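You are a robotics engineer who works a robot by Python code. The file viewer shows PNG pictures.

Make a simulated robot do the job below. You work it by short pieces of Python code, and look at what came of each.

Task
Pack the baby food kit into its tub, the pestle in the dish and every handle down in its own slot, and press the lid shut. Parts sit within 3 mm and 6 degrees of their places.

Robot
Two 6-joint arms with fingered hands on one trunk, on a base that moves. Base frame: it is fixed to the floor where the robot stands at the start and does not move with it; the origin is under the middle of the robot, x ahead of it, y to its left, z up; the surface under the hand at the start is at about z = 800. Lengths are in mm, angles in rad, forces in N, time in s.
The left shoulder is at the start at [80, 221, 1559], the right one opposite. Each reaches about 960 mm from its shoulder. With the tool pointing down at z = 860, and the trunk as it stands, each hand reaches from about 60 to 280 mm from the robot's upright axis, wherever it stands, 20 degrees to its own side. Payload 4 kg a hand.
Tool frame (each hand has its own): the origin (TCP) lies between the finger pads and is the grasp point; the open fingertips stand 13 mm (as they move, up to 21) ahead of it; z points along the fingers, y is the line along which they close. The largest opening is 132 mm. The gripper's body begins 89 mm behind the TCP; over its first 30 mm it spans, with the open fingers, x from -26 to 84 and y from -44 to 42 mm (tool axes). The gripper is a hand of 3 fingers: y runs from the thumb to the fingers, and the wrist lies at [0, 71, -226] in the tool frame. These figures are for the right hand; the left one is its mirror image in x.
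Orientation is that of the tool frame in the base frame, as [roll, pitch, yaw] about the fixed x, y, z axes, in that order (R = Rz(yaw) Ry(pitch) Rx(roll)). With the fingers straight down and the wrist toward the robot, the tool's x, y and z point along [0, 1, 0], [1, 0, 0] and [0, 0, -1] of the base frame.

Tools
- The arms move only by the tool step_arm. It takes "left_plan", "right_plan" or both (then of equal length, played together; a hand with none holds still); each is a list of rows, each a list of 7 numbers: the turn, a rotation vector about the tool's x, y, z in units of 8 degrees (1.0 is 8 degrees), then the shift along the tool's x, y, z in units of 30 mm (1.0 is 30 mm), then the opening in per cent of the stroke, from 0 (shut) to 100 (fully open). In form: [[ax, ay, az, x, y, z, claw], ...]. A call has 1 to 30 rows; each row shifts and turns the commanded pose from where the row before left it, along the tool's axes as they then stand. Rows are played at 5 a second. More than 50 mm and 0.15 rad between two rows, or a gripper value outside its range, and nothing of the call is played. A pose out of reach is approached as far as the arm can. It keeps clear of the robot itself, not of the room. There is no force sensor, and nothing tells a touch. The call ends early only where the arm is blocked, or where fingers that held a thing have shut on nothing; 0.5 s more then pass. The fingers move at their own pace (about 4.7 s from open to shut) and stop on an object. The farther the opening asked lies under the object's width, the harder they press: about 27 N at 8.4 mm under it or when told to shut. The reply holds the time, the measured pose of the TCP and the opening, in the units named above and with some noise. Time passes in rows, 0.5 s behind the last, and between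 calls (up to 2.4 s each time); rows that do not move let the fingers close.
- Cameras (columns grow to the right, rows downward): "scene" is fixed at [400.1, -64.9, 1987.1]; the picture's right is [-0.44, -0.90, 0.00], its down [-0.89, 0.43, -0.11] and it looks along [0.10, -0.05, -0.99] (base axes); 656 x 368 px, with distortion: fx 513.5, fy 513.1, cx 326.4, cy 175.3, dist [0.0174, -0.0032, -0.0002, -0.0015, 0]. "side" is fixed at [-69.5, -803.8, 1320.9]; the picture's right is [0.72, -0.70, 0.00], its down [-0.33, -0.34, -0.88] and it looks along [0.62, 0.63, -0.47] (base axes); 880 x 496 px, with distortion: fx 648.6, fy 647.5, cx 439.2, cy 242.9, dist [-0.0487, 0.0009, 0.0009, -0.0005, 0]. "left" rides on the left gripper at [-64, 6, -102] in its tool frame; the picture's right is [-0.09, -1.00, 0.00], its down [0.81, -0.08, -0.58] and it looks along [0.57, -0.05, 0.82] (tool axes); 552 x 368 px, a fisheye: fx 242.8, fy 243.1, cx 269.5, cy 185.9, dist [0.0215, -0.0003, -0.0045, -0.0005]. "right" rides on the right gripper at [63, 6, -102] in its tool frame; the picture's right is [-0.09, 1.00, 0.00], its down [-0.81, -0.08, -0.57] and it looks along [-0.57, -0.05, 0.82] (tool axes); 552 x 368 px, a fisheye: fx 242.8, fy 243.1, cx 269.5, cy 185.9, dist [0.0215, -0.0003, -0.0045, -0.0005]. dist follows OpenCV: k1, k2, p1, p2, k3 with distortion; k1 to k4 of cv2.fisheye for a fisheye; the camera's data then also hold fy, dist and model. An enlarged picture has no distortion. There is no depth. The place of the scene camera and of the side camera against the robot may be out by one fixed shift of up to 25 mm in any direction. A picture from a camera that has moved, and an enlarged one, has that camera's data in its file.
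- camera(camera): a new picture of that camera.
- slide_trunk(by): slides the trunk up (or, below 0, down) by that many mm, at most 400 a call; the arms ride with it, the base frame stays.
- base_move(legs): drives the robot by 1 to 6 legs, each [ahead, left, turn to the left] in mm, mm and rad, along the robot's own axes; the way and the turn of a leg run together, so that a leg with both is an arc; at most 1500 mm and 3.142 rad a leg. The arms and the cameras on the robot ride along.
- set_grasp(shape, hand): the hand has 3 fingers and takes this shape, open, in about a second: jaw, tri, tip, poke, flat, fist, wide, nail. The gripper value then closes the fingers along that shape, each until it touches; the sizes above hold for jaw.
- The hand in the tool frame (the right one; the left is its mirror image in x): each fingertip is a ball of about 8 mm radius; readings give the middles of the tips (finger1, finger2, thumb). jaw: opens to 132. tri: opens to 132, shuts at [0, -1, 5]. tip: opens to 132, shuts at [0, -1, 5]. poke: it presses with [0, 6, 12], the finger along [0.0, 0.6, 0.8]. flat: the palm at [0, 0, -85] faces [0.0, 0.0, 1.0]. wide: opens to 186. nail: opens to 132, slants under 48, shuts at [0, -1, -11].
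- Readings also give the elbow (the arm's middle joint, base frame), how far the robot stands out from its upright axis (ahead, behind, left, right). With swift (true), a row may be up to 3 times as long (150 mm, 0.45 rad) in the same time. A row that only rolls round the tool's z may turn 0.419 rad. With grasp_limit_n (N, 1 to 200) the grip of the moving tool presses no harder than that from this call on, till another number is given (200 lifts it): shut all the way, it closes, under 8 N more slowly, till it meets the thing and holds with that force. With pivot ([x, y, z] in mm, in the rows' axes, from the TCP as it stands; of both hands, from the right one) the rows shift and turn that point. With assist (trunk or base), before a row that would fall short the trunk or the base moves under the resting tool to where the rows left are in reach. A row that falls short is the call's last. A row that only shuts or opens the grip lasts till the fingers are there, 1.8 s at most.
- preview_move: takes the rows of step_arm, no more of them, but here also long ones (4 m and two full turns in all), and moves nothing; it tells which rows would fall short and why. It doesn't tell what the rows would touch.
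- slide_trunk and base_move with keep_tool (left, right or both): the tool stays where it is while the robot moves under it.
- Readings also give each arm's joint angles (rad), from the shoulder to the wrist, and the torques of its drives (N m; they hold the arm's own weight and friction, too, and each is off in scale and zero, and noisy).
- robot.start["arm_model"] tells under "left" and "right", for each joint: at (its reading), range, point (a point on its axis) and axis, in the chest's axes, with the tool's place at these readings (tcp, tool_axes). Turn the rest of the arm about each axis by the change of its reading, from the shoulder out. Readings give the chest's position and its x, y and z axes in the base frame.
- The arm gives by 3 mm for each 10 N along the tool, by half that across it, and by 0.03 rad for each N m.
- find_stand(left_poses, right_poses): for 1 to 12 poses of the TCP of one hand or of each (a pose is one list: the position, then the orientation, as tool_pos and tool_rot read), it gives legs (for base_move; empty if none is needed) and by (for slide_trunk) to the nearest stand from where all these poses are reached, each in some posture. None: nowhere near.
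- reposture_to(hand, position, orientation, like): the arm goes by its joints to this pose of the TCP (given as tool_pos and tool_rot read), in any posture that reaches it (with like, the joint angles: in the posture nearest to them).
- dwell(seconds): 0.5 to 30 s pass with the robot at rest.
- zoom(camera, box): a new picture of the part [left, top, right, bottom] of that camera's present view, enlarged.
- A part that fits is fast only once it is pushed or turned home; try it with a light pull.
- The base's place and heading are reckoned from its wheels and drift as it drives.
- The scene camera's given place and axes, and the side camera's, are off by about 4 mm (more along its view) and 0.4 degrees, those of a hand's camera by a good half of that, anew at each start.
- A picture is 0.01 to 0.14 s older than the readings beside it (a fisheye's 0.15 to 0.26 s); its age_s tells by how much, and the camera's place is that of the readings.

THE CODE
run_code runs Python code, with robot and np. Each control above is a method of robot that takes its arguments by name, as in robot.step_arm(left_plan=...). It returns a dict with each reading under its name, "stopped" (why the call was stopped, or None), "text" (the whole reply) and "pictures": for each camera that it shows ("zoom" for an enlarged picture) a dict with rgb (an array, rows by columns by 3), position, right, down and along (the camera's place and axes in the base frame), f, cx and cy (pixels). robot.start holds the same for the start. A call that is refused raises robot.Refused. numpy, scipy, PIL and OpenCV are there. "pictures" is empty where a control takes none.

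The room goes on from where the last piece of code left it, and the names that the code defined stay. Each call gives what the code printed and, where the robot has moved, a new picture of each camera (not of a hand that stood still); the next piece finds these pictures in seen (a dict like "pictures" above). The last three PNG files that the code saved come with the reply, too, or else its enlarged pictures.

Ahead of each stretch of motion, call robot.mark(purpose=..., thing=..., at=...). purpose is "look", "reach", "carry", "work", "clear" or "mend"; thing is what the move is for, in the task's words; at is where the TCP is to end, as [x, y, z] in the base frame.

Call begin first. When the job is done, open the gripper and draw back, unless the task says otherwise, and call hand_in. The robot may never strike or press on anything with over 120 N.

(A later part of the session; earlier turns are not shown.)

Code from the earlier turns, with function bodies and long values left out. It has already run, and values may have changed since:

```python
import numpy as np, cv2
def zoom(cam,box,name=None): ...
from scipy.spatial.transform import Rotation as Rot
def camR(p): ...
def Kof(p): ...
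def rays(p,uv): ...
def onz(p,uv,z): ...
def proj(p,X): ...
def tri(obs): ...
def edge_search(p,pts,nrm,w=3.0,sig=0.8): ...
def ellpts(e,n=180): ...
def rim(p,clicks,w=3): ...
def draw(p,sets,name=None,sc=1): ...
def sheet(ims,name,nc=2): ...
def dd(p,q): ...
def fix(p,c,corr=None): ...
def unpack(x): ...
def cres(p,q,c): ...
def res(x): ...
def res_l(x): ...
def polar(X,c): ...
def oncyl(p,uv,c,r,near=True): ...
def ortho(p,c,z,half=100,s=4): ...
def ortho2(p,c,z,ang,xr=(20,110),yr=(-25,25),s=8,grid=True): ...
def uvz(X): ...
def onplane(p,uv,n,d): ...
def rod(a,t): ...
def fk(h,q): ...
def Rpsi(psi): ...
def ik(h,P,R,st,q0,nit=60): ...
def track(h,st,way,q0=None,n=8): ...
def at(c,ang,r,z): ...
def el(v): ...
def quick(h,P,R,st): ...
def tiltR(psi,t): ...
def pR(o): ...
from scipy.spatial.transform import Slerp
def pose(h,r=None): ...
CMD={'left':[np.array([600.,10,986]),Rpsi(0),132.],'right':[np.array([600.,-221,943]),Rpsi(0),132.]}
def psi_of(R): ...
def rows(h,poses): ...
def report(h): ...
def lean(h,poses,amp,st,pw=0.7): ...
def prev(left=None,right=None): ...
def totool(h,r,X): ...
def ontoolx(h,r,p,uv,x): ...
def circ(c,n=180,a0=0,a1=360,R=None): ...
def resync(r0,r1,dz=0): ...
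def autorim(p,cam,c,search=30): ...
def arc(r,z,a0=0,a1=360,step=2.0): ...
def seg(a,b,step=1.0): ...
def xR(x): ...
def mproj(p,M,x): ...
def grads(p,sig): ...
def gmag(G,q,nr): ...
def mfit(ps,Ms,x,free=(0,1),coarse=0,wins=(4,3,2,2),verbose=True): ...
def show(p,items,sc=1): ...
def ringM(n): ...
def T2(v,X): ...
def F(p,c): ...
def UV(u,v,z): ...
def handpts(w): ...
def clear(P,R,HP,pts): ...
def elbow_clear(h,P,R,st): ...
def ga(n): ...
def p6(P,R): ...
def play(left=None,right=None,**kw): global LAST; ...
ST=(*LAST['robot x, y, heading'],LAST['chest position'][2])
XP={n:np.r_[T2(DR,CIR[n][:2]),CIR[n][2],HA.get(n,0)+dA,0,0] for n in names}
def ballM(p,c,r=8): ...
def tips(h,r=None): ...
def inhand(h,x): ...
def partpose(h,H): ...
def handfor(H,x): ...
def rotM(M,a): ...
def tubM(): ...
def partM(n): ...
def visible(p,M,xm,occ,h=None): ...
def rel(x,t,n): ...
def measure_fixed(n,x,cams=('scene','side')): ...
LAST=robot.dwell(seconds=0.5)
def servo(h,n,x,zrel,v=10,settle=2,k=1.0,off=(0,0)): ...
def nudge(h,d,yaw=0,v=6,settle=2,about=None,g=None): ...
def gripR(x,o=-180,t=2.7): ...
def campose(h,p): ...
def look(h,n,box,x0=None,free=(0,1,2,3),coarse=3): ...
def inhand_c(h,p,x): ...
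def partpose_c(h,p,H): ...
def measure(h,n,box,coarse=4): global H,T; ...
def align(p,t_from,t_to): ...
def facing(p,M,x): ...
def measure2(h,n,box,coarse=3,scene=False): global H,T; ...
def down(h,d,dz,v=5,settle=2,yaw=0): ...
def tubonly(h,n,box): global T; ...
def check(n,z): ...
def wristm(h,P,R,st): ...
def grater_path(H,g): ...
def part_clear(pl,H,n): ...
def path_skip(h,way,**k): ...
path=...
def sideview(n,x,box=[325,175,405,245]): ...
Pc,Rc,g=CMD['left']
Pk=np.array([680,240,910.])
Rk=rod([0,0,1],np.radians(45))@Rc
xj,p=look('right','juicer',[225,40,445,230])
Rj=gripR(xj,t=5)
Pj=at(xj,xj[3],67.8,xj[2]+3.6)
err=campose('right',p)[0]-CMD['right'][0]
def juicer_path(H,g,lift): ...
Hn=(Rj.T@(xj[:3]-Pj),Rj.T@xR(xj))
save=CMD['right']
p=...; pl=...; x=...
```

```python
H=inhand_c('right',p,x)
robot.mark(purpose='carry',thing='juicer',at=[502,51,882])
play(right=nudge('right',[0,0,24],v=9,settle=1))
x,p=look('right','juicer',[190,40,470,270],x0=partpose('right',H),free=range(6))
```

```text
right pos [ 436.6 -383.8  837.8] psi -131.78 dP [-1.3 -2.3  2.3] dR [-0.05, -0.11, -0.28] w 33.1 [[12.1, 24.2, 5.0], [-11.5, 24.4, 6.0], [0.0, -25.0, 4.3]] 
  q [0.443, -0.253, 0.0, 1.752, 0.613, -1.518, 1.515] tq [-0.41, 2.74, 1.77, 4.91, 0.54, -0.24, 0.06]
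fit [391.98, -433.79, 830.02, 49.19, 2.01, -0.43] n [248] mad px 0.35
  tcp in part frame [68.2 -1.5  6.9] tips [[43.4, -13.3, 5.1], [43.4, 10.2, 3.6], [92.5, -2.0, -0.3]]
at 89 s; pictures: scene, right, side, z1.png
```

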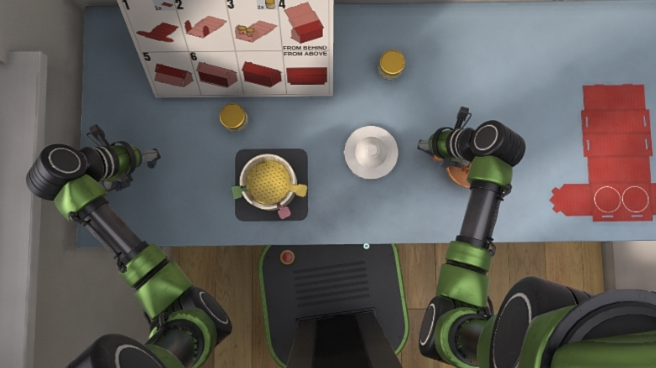

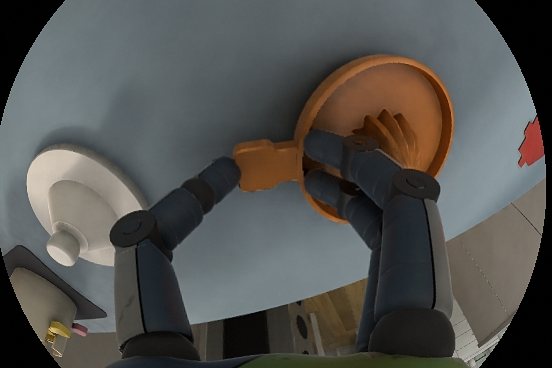

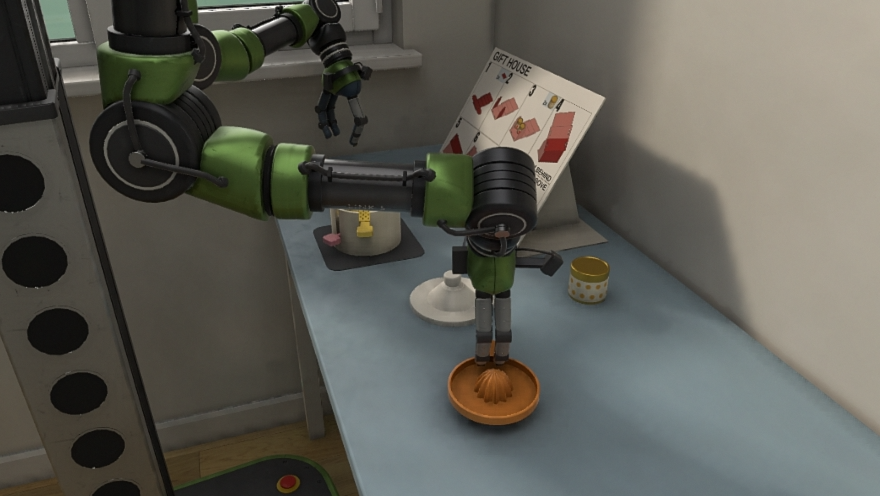

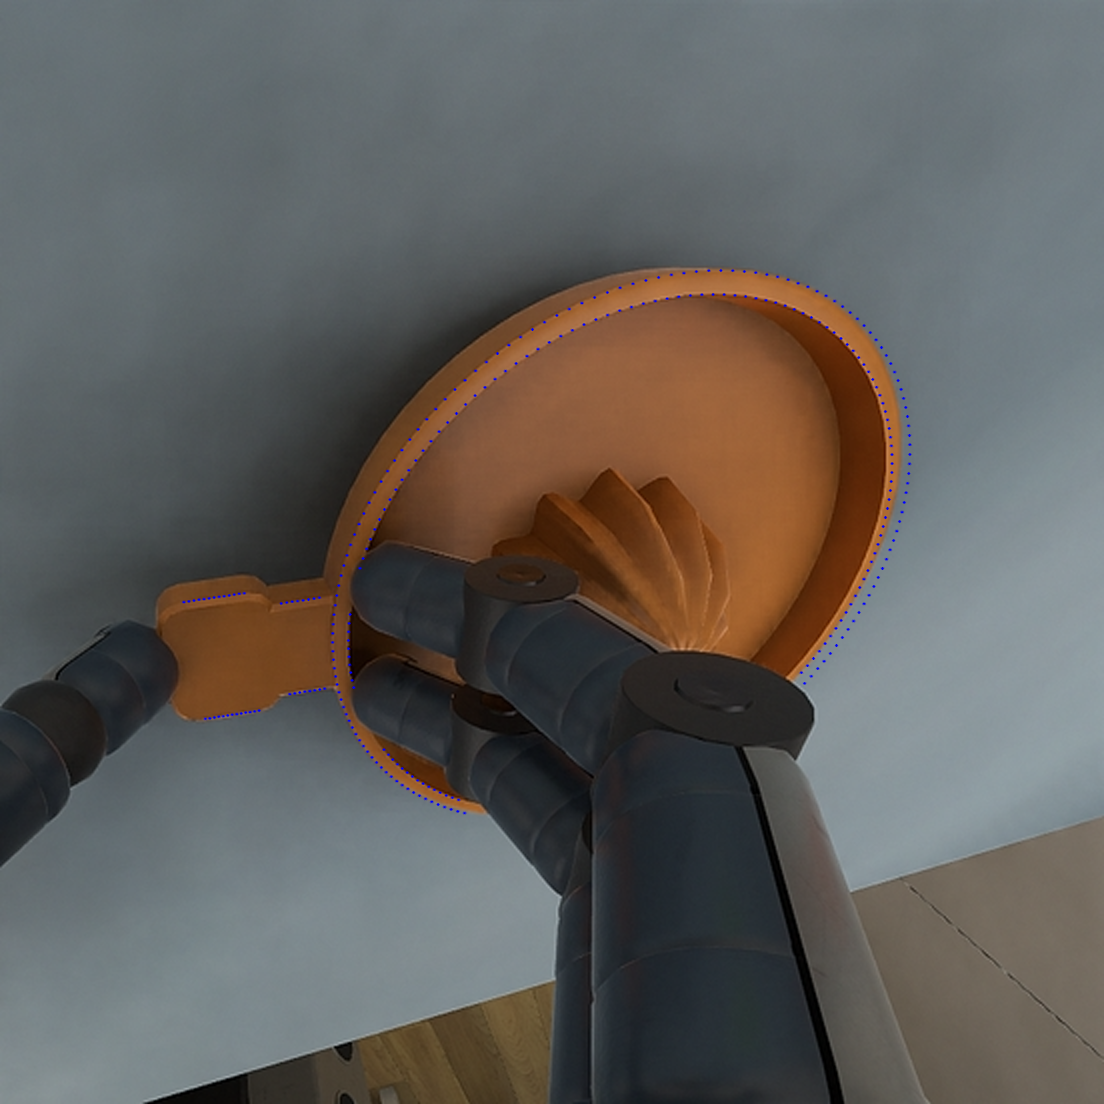

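```python
def bestfit(ps,Ms,x0):
    Gs=[grads(p,1.0) for p in ps]; best=(-1,)
    piv=x0[:3]+xR(x0)@[86,0,-2]
    for a in (-2,-1,0,1,2):
        for b in (-1,0,1):
            R=xR(x0)@Rot.from_rotvec(np.radians([b,a,0])).as_matrix(); yaw=np.arctan2(R[1,0],R[0,0]); t=np.degrees(Rot.from_matrix(R@rod([0,0,1],-yaw)).as_rotvec())
            y=mfit(ps,Ms,np.r_[piv-R@[86,0,-2],np.degrees(yaw),t[:2]],free=range(6),wins=(4,3,2),verbose=False)
            s=sum(np.tanh(gmag(G,*mproj(p,M,y))/8).sum() for p,G,M in zip(ps,Gs,Ms))
            if s>best[0]: best=(s,y)
    return best[1]
def holdstate(x0):
    p=F(zoom('right',[190,40,470,270]),'right'); M=visible(p,partM('juicer'),x0,None,'right'); x=bestfit([p],[M],x0); Hh=inhand_c('right',p,x); P,R=campose('right',p)
    print(x.round(2).tolist(),'in hand',Hh[0].round(2).tolist(),'tips',((np.array(LAST['right_fingertips'])@R.T+P-x[:3])@xR(x)).round(1).tolist()); return x,p,M
x,p,M=holdstate(x); pa_=p
LAST=robot.dwell(seconds=0.7); report('right')
x,p,M=holdstate(x)
sheet([show(p,[(M,x)],2)[200:900]],'z1',1); Qs=zoom('side',[430,320,555,440],'z2')
```

```text
[392.21, -433.7, 829.42, 48.88, 2.31, -1.91] in hand [-0.64, 66.63, 15.46] tips [[43.4, -13.1, 4.5], [43.2, 10.5, 3.5], [92.3, -1.4, -1.6]]
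right pos [ 436.8 -383.8  837.9] psi -131.78 dP [-1.1 -2.3  2.4] dR [-0.05, -0.11, -0.28] w 32.4 [[12.1, 24.2, 5.0], [-11.5, 24.4, 6.0], [0.0, -25.0, 4.3]] 
  q [0.443, -0.253, 0.0, 1.752, 0.613, -1.52, 1.517] tq [-0.24, 2.96, 0.8, 5.19, 0.47, -0.01, -0.08]
[392.37, -433.68, 830.24, 48.96, 1.66, -1.29] in hand [-0.59, 66.64, 14.74] tips [[43.2, -13.1, 4.5], [43.1, 10.5, 3.5], [92.2, -1.4, -0.9]]
at 89 s; pictures: scene, side, z1.png, z2.png
```

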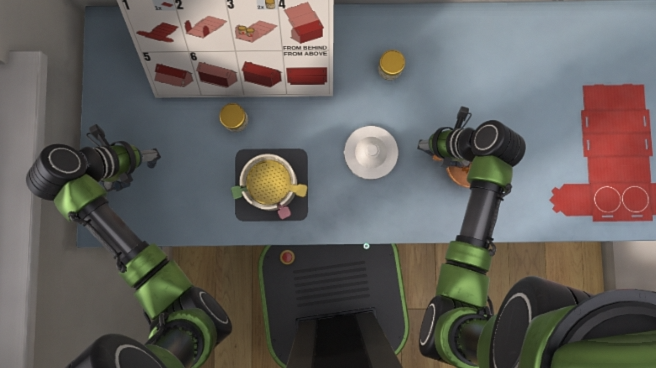

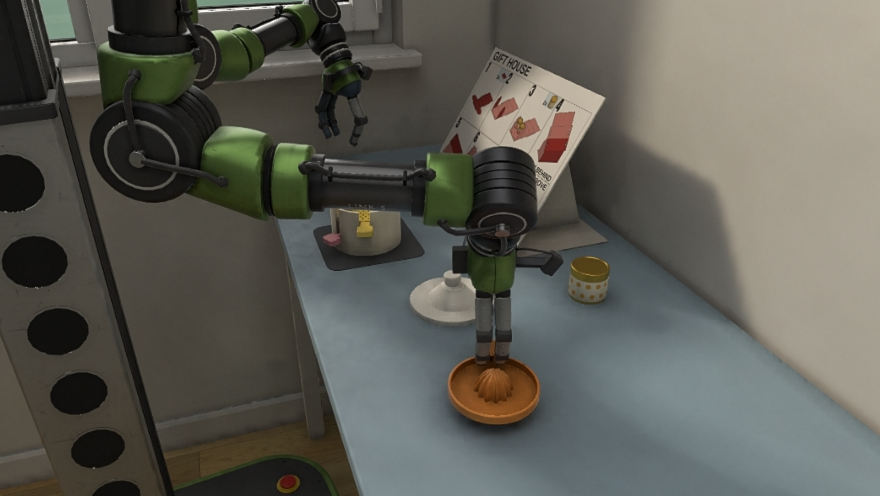

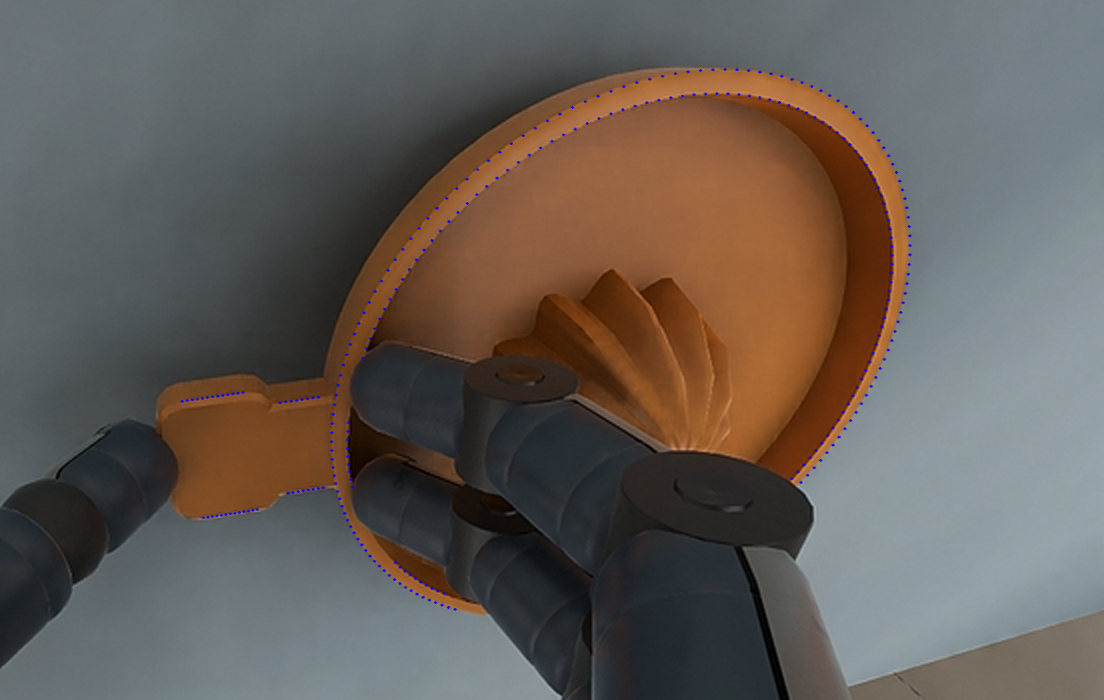

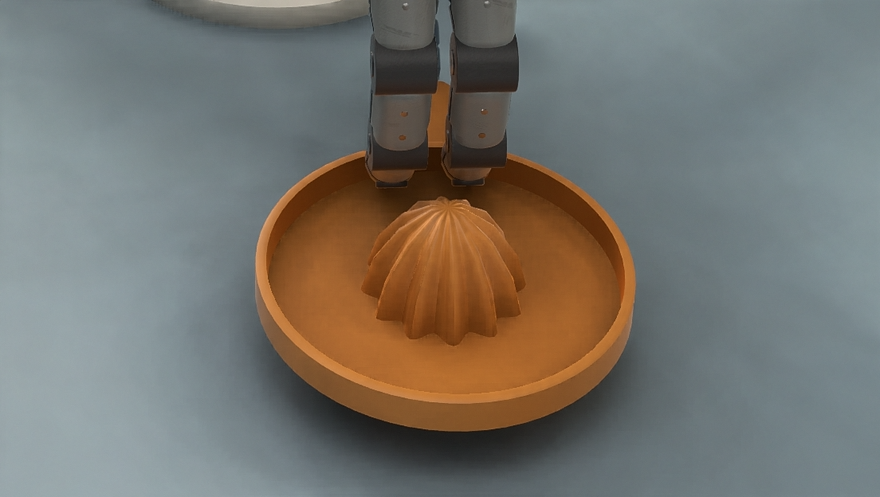

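```python
H=inhand_c('right',p,x)
P1,R1_=handfor(H,np.r_[545.6,0,883.2+23,180.65-50,0,0]); Pc,Rc,g=CMD['right']; sl=Slerp([0,1],Rot.from_matrix([Rc,R1_])); S=lambda t: sl(t).as_matrix()
pl=path('right',[(np.array([460,-335,892.]),S(.12),g),(np.array([505,-100,922.]),S(.65),g),(P1-[0,0,1.5],R1_,g)],v=26,w=.09,blend=70,acc=5)
print(len(pl),part_clear(pl,H,'juicer'))
play(right=pl+[pl[-1]]*2)
T=np.array([545.6,0,883.2,180.65,0,0])
x=measure2('right','juicer',[205,25,475,260],coarse=5)
```

```text
23 [18, 25, 36, 48, 60, 69, 76, 81, 84, 87, 89, 71, 57, 42, 26, 16, 15, 13, 11, 10, 9, 9, 8]
right pos [503.1  51.8 913.8] psi -50.16 dP [ 0.9 -0.5  2.6] dR [0.25, 0.08, -0.24] w 32.4 [[12.1, 24.2, 5.0], [-11.5, 24.4, 6.0], [0.0, -25.0, 4.3]] 
  q [-0.937, 0.089, 0.0, 1.63, 0.586, -1.719, 1.597] tq [0.07, 9.9, 1.92, 4.41, 0.48, -0.07, -0.06]
fit [547.1, -0.3, 908.21, 130.65, 0.17, 0.09] n [267] mad px 0.3
fit [545.71, 1.77, 884.4, 180.75, 0.0, 0.0] n [169] mad px 0.11
  part-tub: along -2.48 across 0.29 z 23.81 yaw -0.10 neck 0.19 tilt [0.17, 0.09]
  tub moved [-0.03, 0.1]
fit [546.95, -0.09, 908.61, 130.42, 0.01, 0.45] n [267, 333] mad px 0.4
  part-tub: along -2.23 across 0.27 z 24.21 yaw -0.33 neck -0.06 tilt [0.01, 0.45]
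  slip [0.1, -0.19, -0.53] [0.13, -0.47, 0.14]
at 94 s; pictures: scene, right, side, z1.png
```

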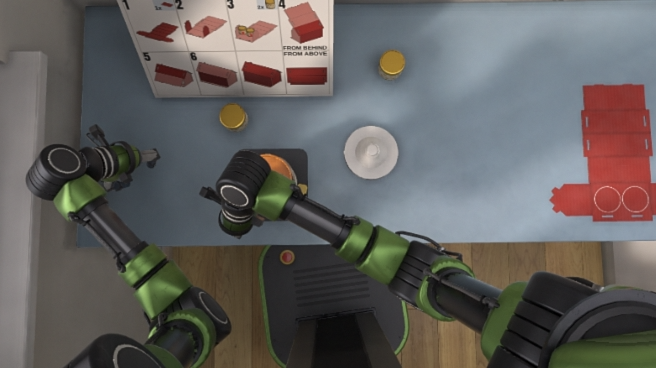

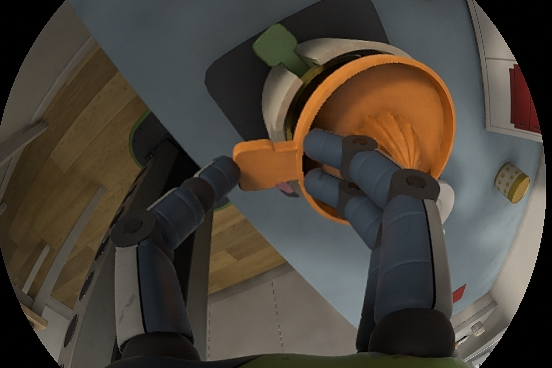

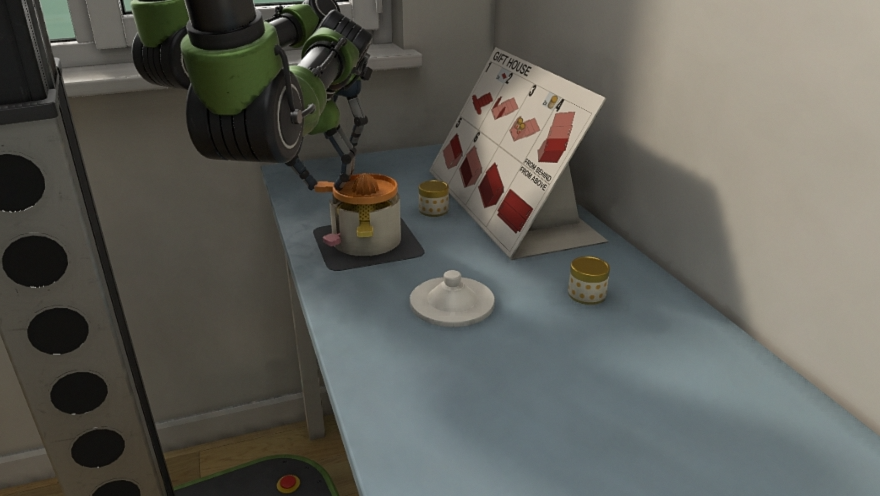

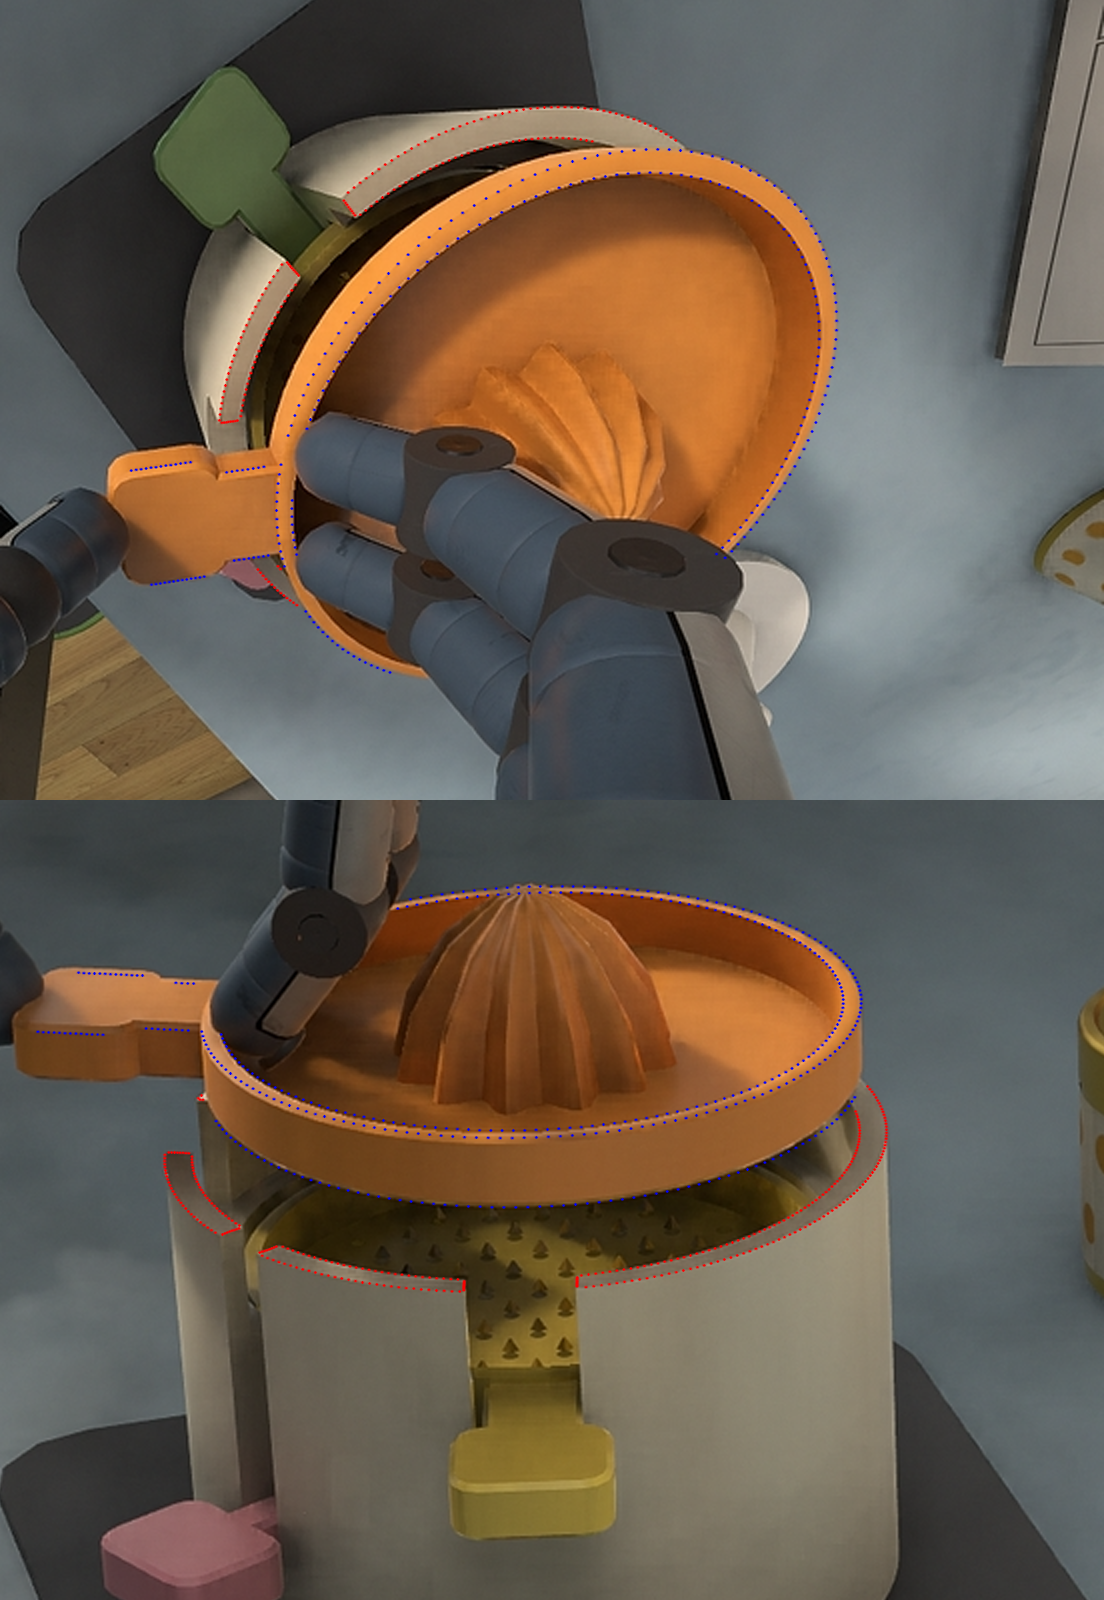

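```python
x[3]=130.55; x[4:]=0
play(right=servo('right','juicer',x,15,v=5,k=.8))
x=measure2('right','juicer',[205,25,475,260],coarse=2)
```

```text
right pos [501.1  51.9 904.3] psi -50.16 dP [ 0.  -1.8  2.3] dR [0.34, 0.15, -0.4] w 34.1 [[12.0, 23.1, 4.9], [-11.4, 23.4, 4.6], [-0.6, -26.0, 3.7]] 
  q [-0.941, 0.087, 0.0, 1.606, 0.585, -1.696, 1.587] tq [0.69, 9.78, 0.37, 4.87, 0.4, -0.08, -0.09]
fit [544.36, -0.22, 900.67, 130.42, -0.76, -0.64] n [283] mad px 0.3
fit [545.56, -0.84, 883.69, 180.5, 0.0, 0.0] n [183] mad px 0.1
  part-tub: along 1.25 across 0.52 z 16.98 yaw -0.08 neck 0.43 tilt [-0.76, -0.64]
  tub moved [-0.01, 0.13]
fit [544.42, -0.33, 900.53, 130.39, -0.95, -0.31] n [281, 319] mad px 0.32
  part-tub: along 1.12 across 0.54 z 16.84 yaw -0.11 neck 0.43 tilt [-0.95, -0.31]
  slip [-0.14, -0.47, -1.34] [-1.3, 0.01, -0.1]
at 96 s; pictures: scene, right, side, z1.png
```

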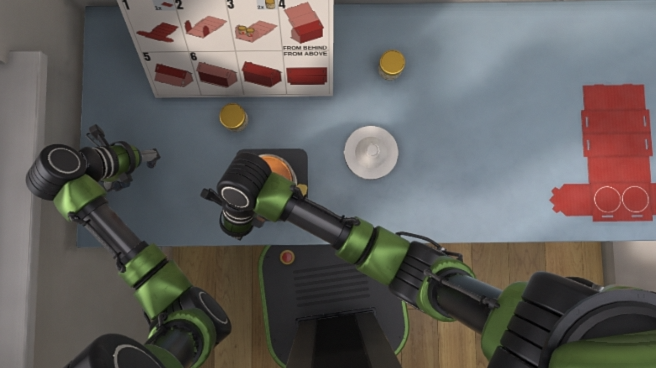

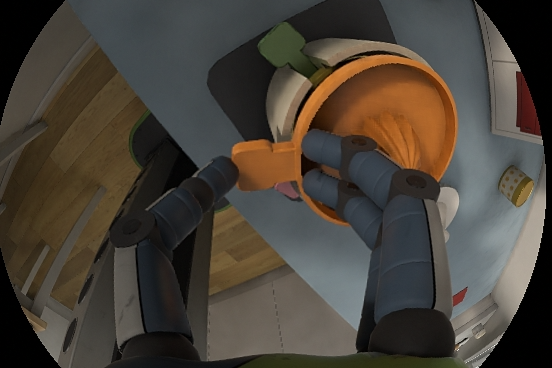

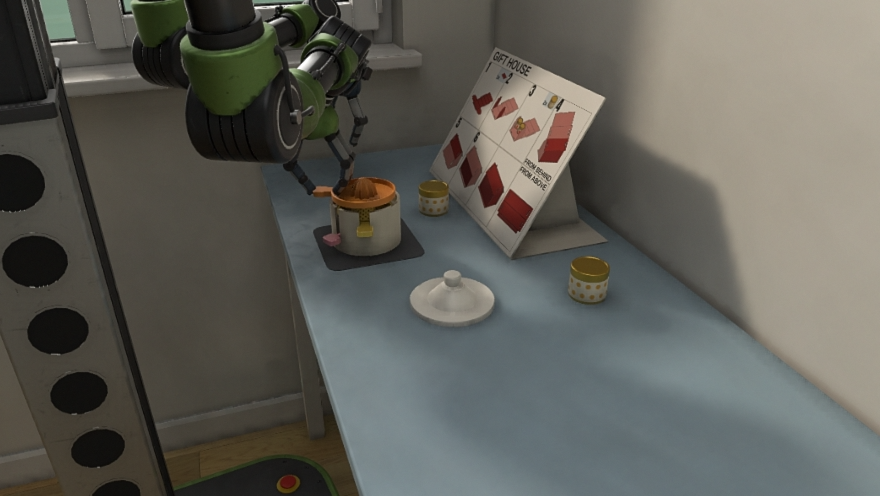

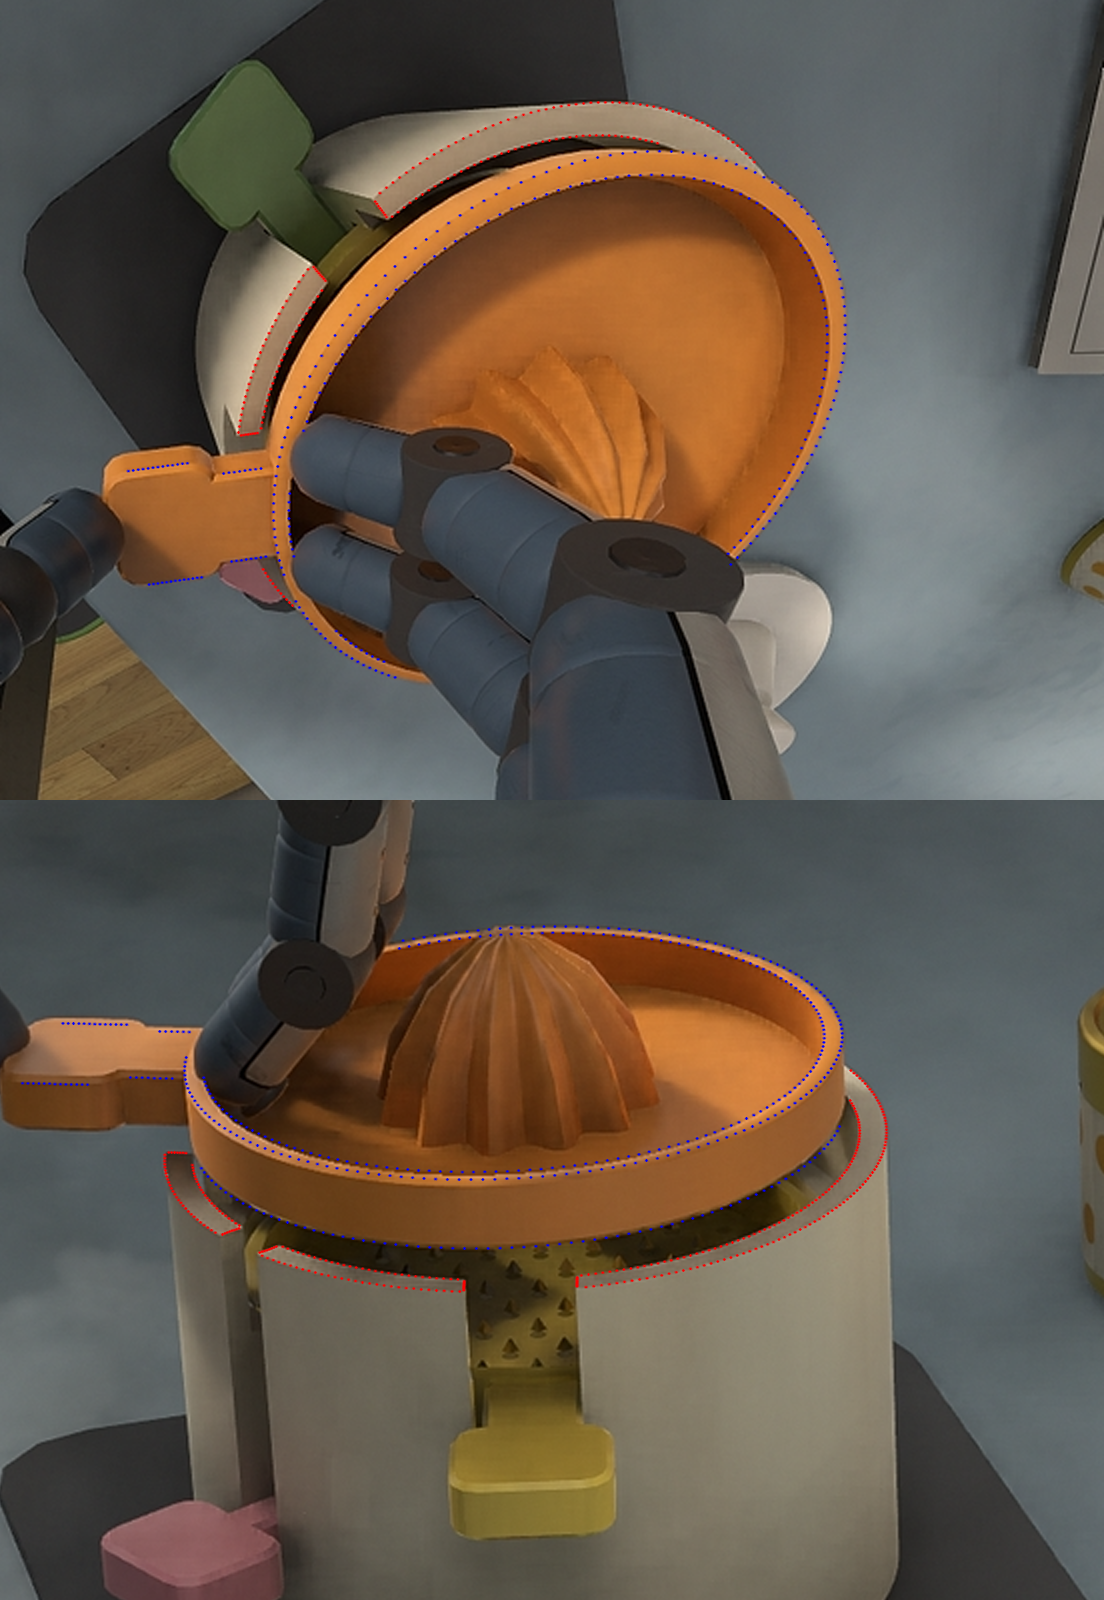

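```python
play(right=nudge('right',[0.8,-0.25,-2.5]))
x=measure2('right','juicer',[205,25,475,260],coarse=2)
d=T[:2]-(x[:3]+xR(x)@[0,0,-10])[:2]; print(d)
if np.linalg.norm(d)<0.6:
    play(right=down('right',d*.5,-9,v=4))
    x,im=measure('right','juicer',[205,25,475,260],coarse=2)
    sheet([im[200:1000],sideview('juicer',x,[305,165,415,255])],'z1',1)
```

```text
right pos [504.   53.  901.9] psi -50.16 dP [ 2.1 -0.4  2.4] dR [0.34, 0.15, -0.4] w 34.1 [[12.0, 23.1, 4.9], [-11.4, 23.4, 4.6], [-0.6, -26.0, 3.7]] 
  q [-0.939, 0.089, 0.0, 1.593, 0.583, -1.688, 1.581] tq [0.26, 8.99, 1.47, 3.93, 0.5, 0.07, -0.08]
fit [546.82, 1.87, 897.01, 130.41, -0.76, -0.65] n [293] mad px 0.3
fit [546.85, 0.58, 883.03, 180.52, 0.0, 0.0] n [114] mad px 0.1
  part-tub: along 1.00 across -0.82 z 13.97 yaw -0.12 neck -0.94 tilt [-0.76, -0.65]
  tub moved [0.03, 0.13]
fit [546.92, 1.78, 897.07, 130.4, -1.18, -0.17] n [293, 300] mad px 0.31
  part-tub: along 0.87 across -0.84 z 14.04 yaw -0.13 neck -0.97 tilt [-1.18, -0.17]
  slip [0.05, 0.02, -0.23] [-0.07, -0.27, -0.02]
[-0.1 -1. ]
at 96 s; pictures: scene, right, side, z1.png
```

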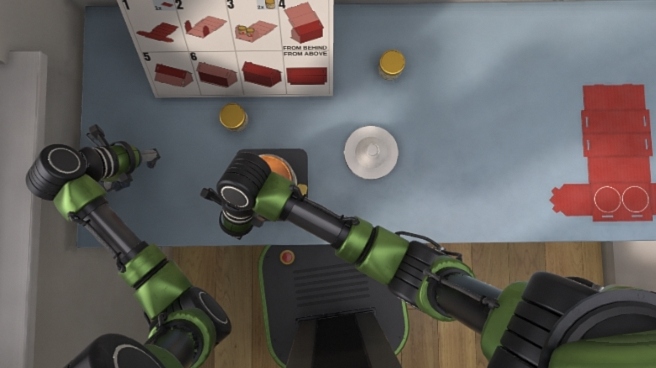

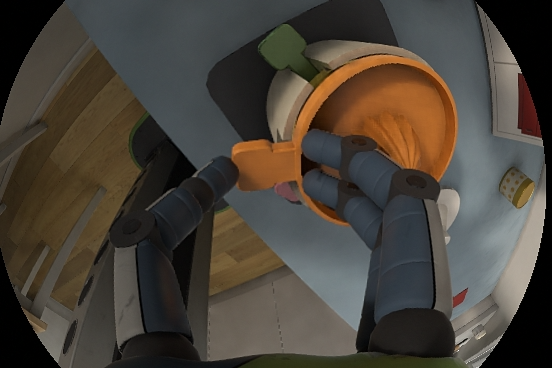

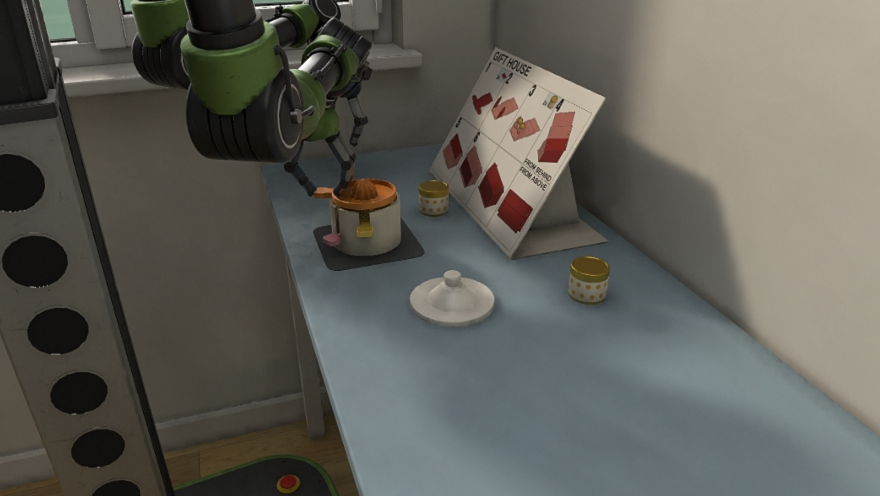

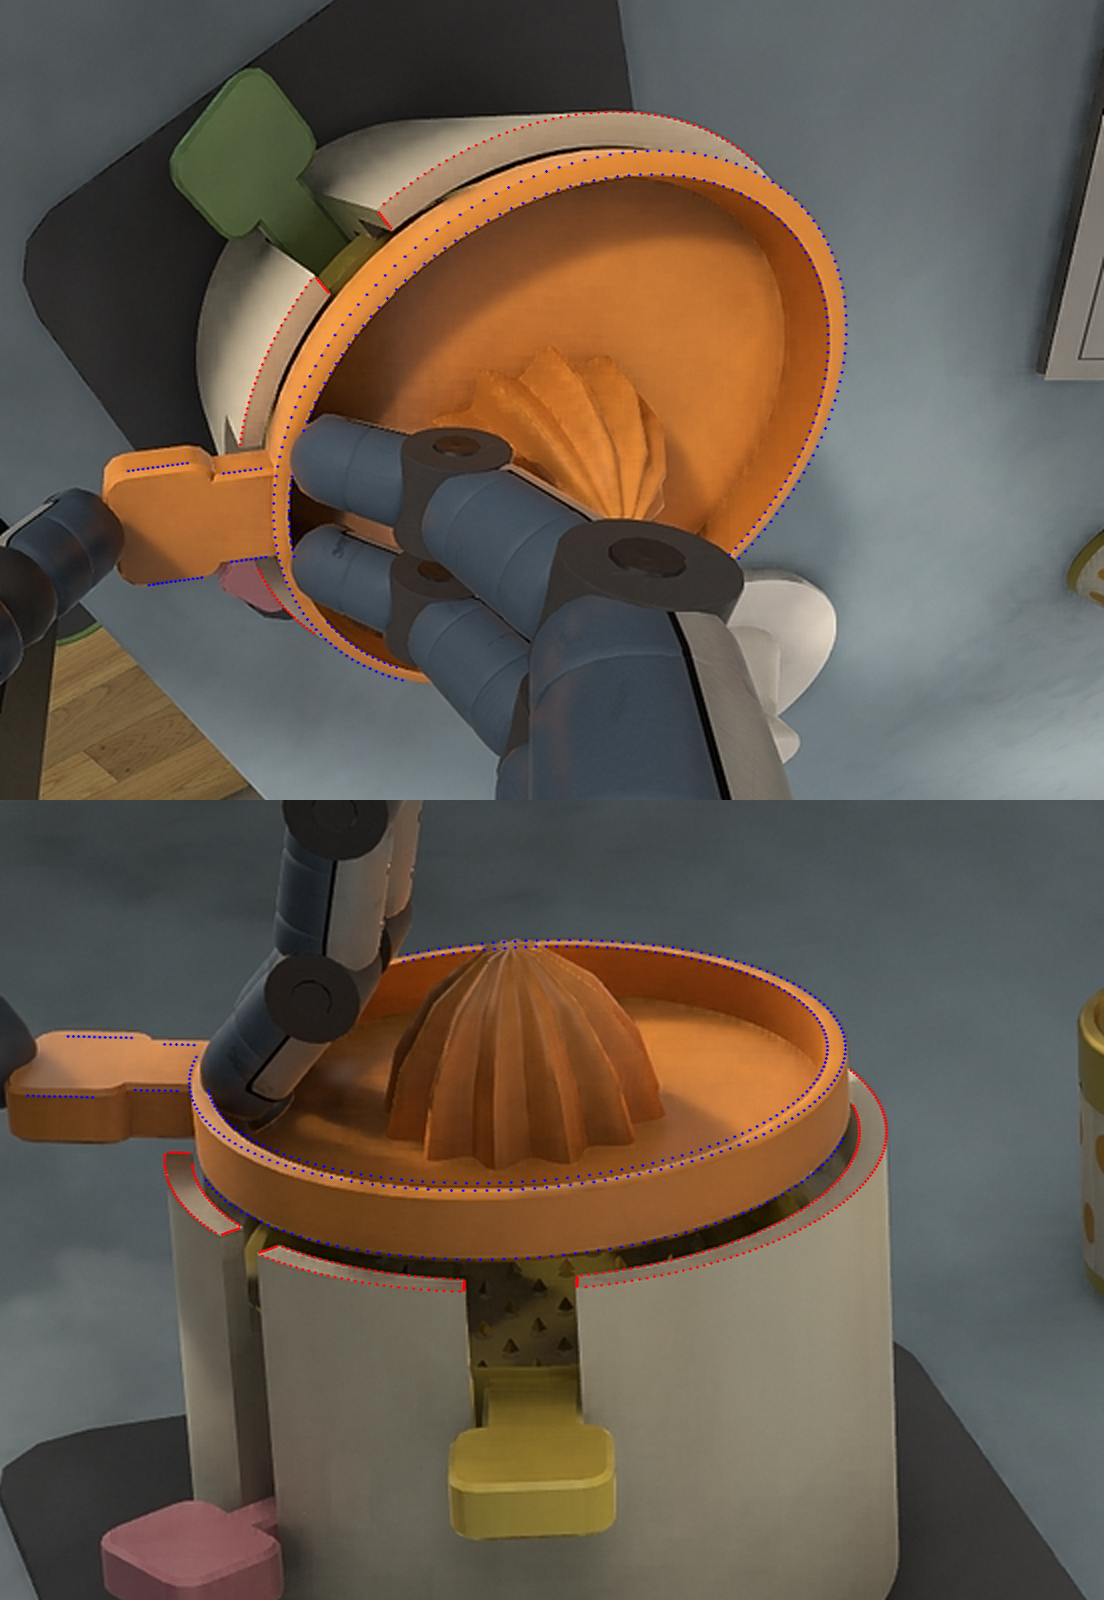

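```python
play(right=nudge('right',[-0.05,-0.9,-0.3]))
x=measure2('right','juicer',[205,25,475,260],coarse=2)
d=T[:2]-(x[:3]+xR(x)@[0,0,-10])[:2]; print(d)
if np.linalg.norm(d)<0.75:
    play(right=down('right',d*.3,-8,v=4))
    x,im=measure('right','juicer',[205,25,475,260],coarse=2)
    sheet([im[200:1000],sideview('juicer',x,[305,165,415,255])],'z1',1)
```

```text
right pos [503.3  51.5 901.2] psi -50.16 dP [ 1.5 -1.   2. ] dR [0.34, 0.15, -0.4] w 34.1 [[12.0, 23.1, 4.9], [-11.4, 23.4, 4.6], [-0.6, -26.0, 3.7]] 
  q [-0.939, 0.087, 0.0, 1.593, 0.583, -1.688, 1.58] tq [-0.29, 9.47, 1.14, 5.37, 0.58, -0.15, -0.09]
fit [545.5, -0.45, 896.29, 130.41, -0.73, -0.76] n [293] mad px 0.29
fit [545.78, -0.68, 883.89, 180.48, 0.0, 0.0] n [192] mad px 0.1
  part-tub: along 0.36 across 0.07 z 12.40 yaw -0.07 neck -0.00 tilt [-0.73, -0.76]
  tub moved [0.03, 0.13]
fit [545.49, -0.43, 896.4, 130.31, -0.82, -0.6] n [293, 322] mad px 0.32
  part-tub: along 0.38 across 0.06 z 12.51 yaw -0.17 neck -0.11 tilt [-0.82, -0.6]
  slip [-0.03, -0.13, -0.03] [0.01, 0.46, 0.11]
[ 0.2 -0.1]
right pos [503.3  50.8 892.5] psi -50.16 dP [ 1.4 -1.7  1.3] dR [0.34, 0.15, -0.4] w 34.1 [[12.0, 23.1, 4.9], [-11.4, 23.4, 4.6], [-0.6, -26.0, 3.7]] 
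  q [-0.937, 0.089, 0.0, 1.569, 0.583, -1.669, 1.566] tq [-0.22, 9.82, 1.52, 4.93, 0.53, 0.04, -0.08]
fit [546.64, 0.53, 887.86, 130.48, -0.69, -0.64] n [289] mad px 0.3
  slip [0.02, -0.05, 0.03] [0.01, 0.12, -0.09]
fit [546.57, 0.44, 883.03, 180.55, 0.0, 0.0] n [245] mad px 0.1
  part-tub: along 0.02 across -0.11 z 4.83 yaw -0.07 neck -0.18 tilt [-0.69, -0.64]
at 98 s; pictures: scene, right, side, z1.png
```

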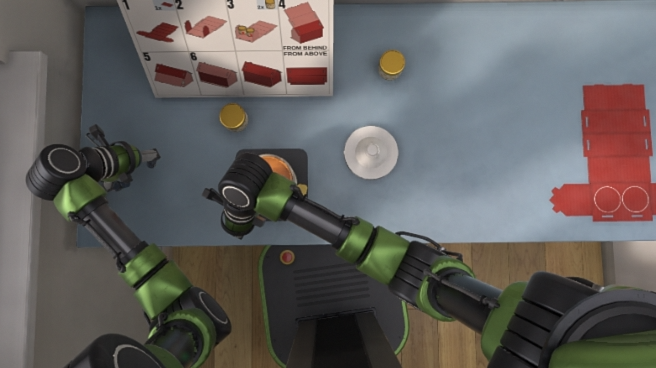

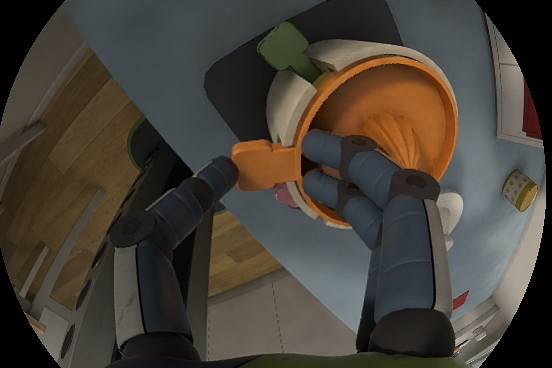

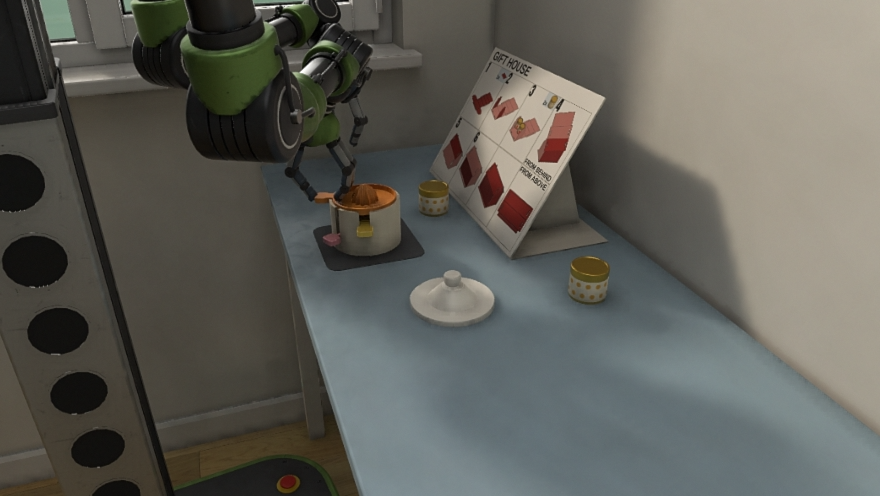

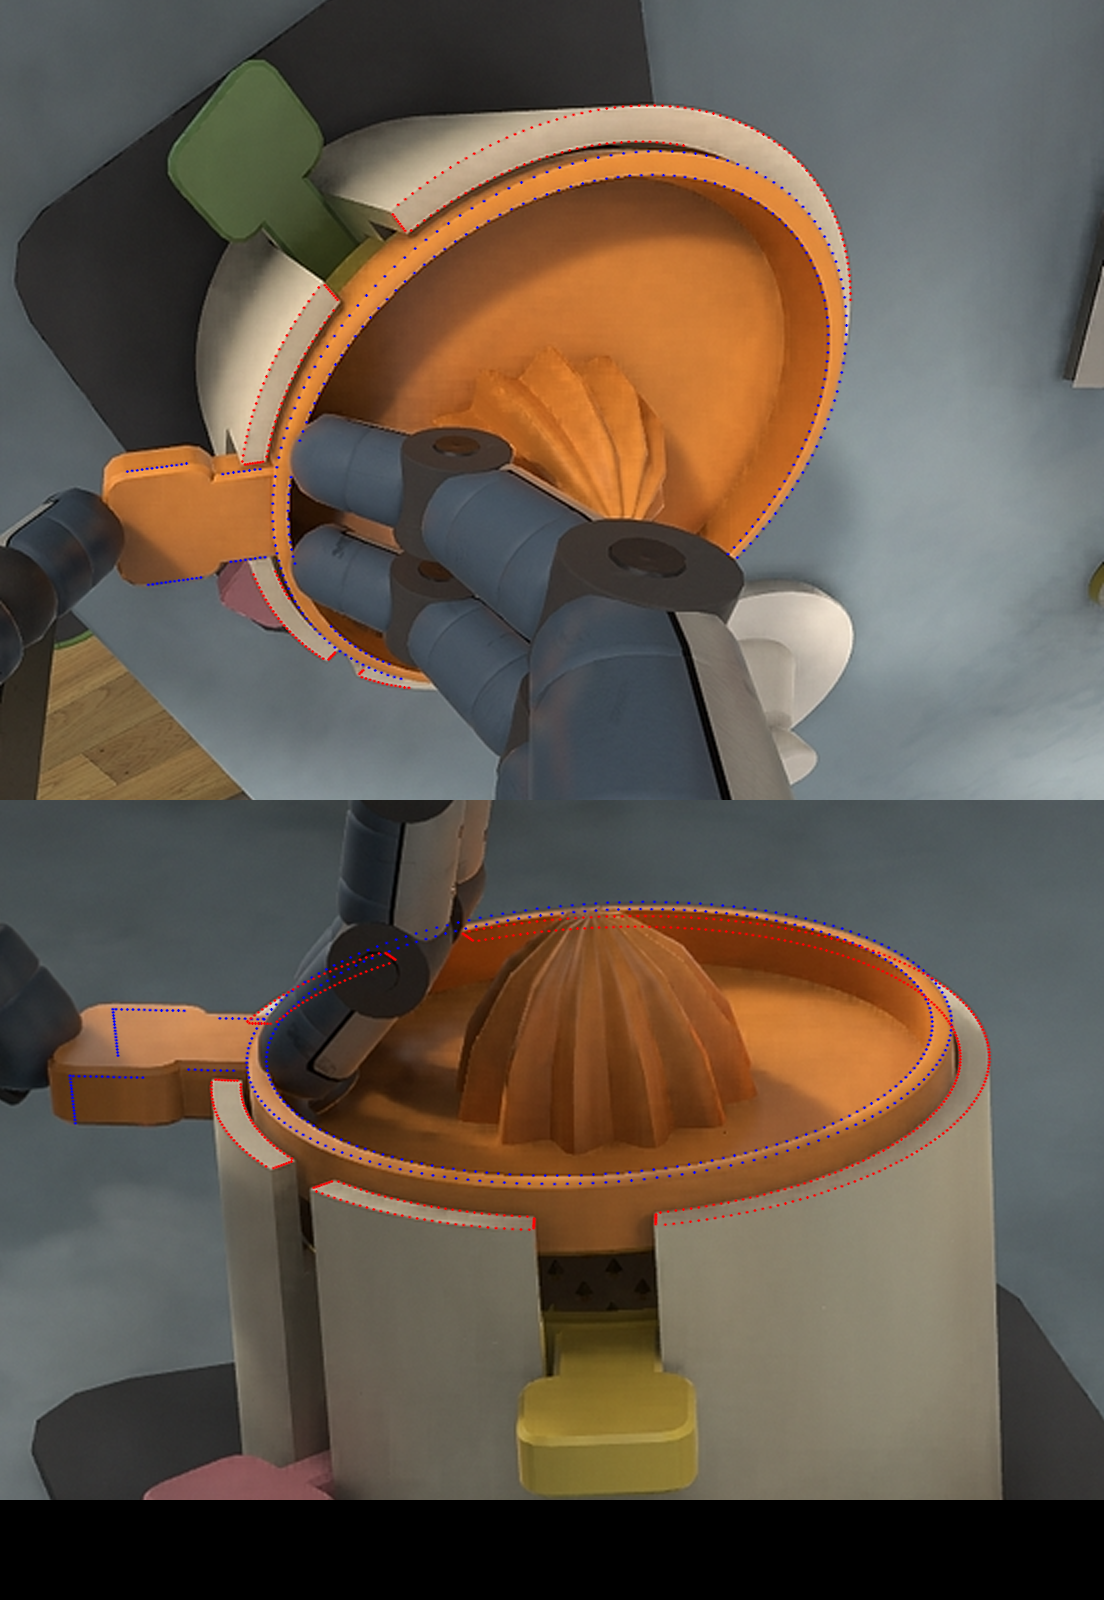

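```python
play(right=nudge('right',[0,0,-11.7],v=4,settle=1))
x,im=measure('right','juicer',[205,25,485,270],coarse=2)
sheet([im[200:1000],sideview('juicer',x,[305,165,415,255])],'z1',1)
Ls=F(zoom('side',[405,262,500,330]),'side'); Lc=F(zoom('scene',[338,120,403,185]),'scene')
xl=XP['lid'].copy(); print(xl)
xl=mfit([Ls,Lc],arc(62.6,0),xl,free=(0,1,2))
def profile(p,c,xr=(-70,70),zr=(-15,55),s=8):
    d=c[:3]-p['position']; e=np.array([d[1],-d[0],0]); e/=np.linalg.norm(e)
    U,V=np.meshgrid(np.arange(*xr,1/s),np.arange(zr[1],zr[0],-1/s)); X=c[:3]+U[...,None]*e+V[...,None]*[0,0,1]
    uv=proj(p,X.reshape(-1,3)).reshape(*U.shape,2).astype(np.float32); im=cv2.remap(np.ascontiguousarray(p['rgb']),uv[...,0],uv[...,1],cv2.INTER_CUBIC)
    for a in range(xr[0],xr[1],5):
        for b in range(zr[0],zr[1]+1,5): cv2.circle(im,((a-xr[0])*s,(zr[1]-b)*s),1,(255,0,0) if (a==0 or b==0) else (0,0,255),-1)
    return im
pla=mfit([Ls],arc(16.5,0,150,320),xl+[0,0,25,0,0,0],free=(2,),wins=(10,5,3)); print('plateau',pla[2]-xl[2])
LM=np.r_[arc(62.6,0),arc(16.5,pla[2]-xl[2],step=6),arc(13,40,step=6),arc(11,42,step=6),arc(63.3,-8,150,320),arc(37,0,step=4)]
sheet([show(Ls,[(LM,xl)],2)[:,200:1560],show(Lc,[(LM,xl)],2)],'z2',1)
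```

```text
right pos [502.9  50.9 882.1] psi -50.04 dP [ 1.  -1.6  2.6] dR [0.17, 0.09, -0.29] w 34.1 [[12.0, 23.1, 4.9], [-12.0, 23.3, 4.7], [-0.6, -26.0, 3.7]] 
  q [-0.937, 0.089, 0.0, 1.538, 0.581, -1.642, 1.546] tq [-0.45, 9.82, 1.36, 3.94, 0.43, -0.01, -0.12]
fit [545.72, -1.02, 878.43, 130.74, -1.46, -1.3] n [262] mad px 0.3
  slip [0.23, -0.13, -1.11] [-0.96, 0.04, -0.24]
fit [545.73, -0.63, 882.27, 180.56, 0.0, 0.0] n [421] mad px 0.11
  part-tub: along -0.28 across 0.26 z -3.84 yaw 0.19 neck 0.45 tilt [-1.46, -1.3]
[ 514.4 -241.5  806.7    0.4    0.     0. ]
fit [513.66, -242.2, 807.31, 0.4, 0.0, 0.0] n [168, 174] mad px 0.4
fit [513.66, -242.2, 830.66, 0.4, 0.0, 0.0] n [81] mad px 0.2
plateau 23.35027704223262
at 99 s; pictures: scene, right, side, z1.png, z2.png
```

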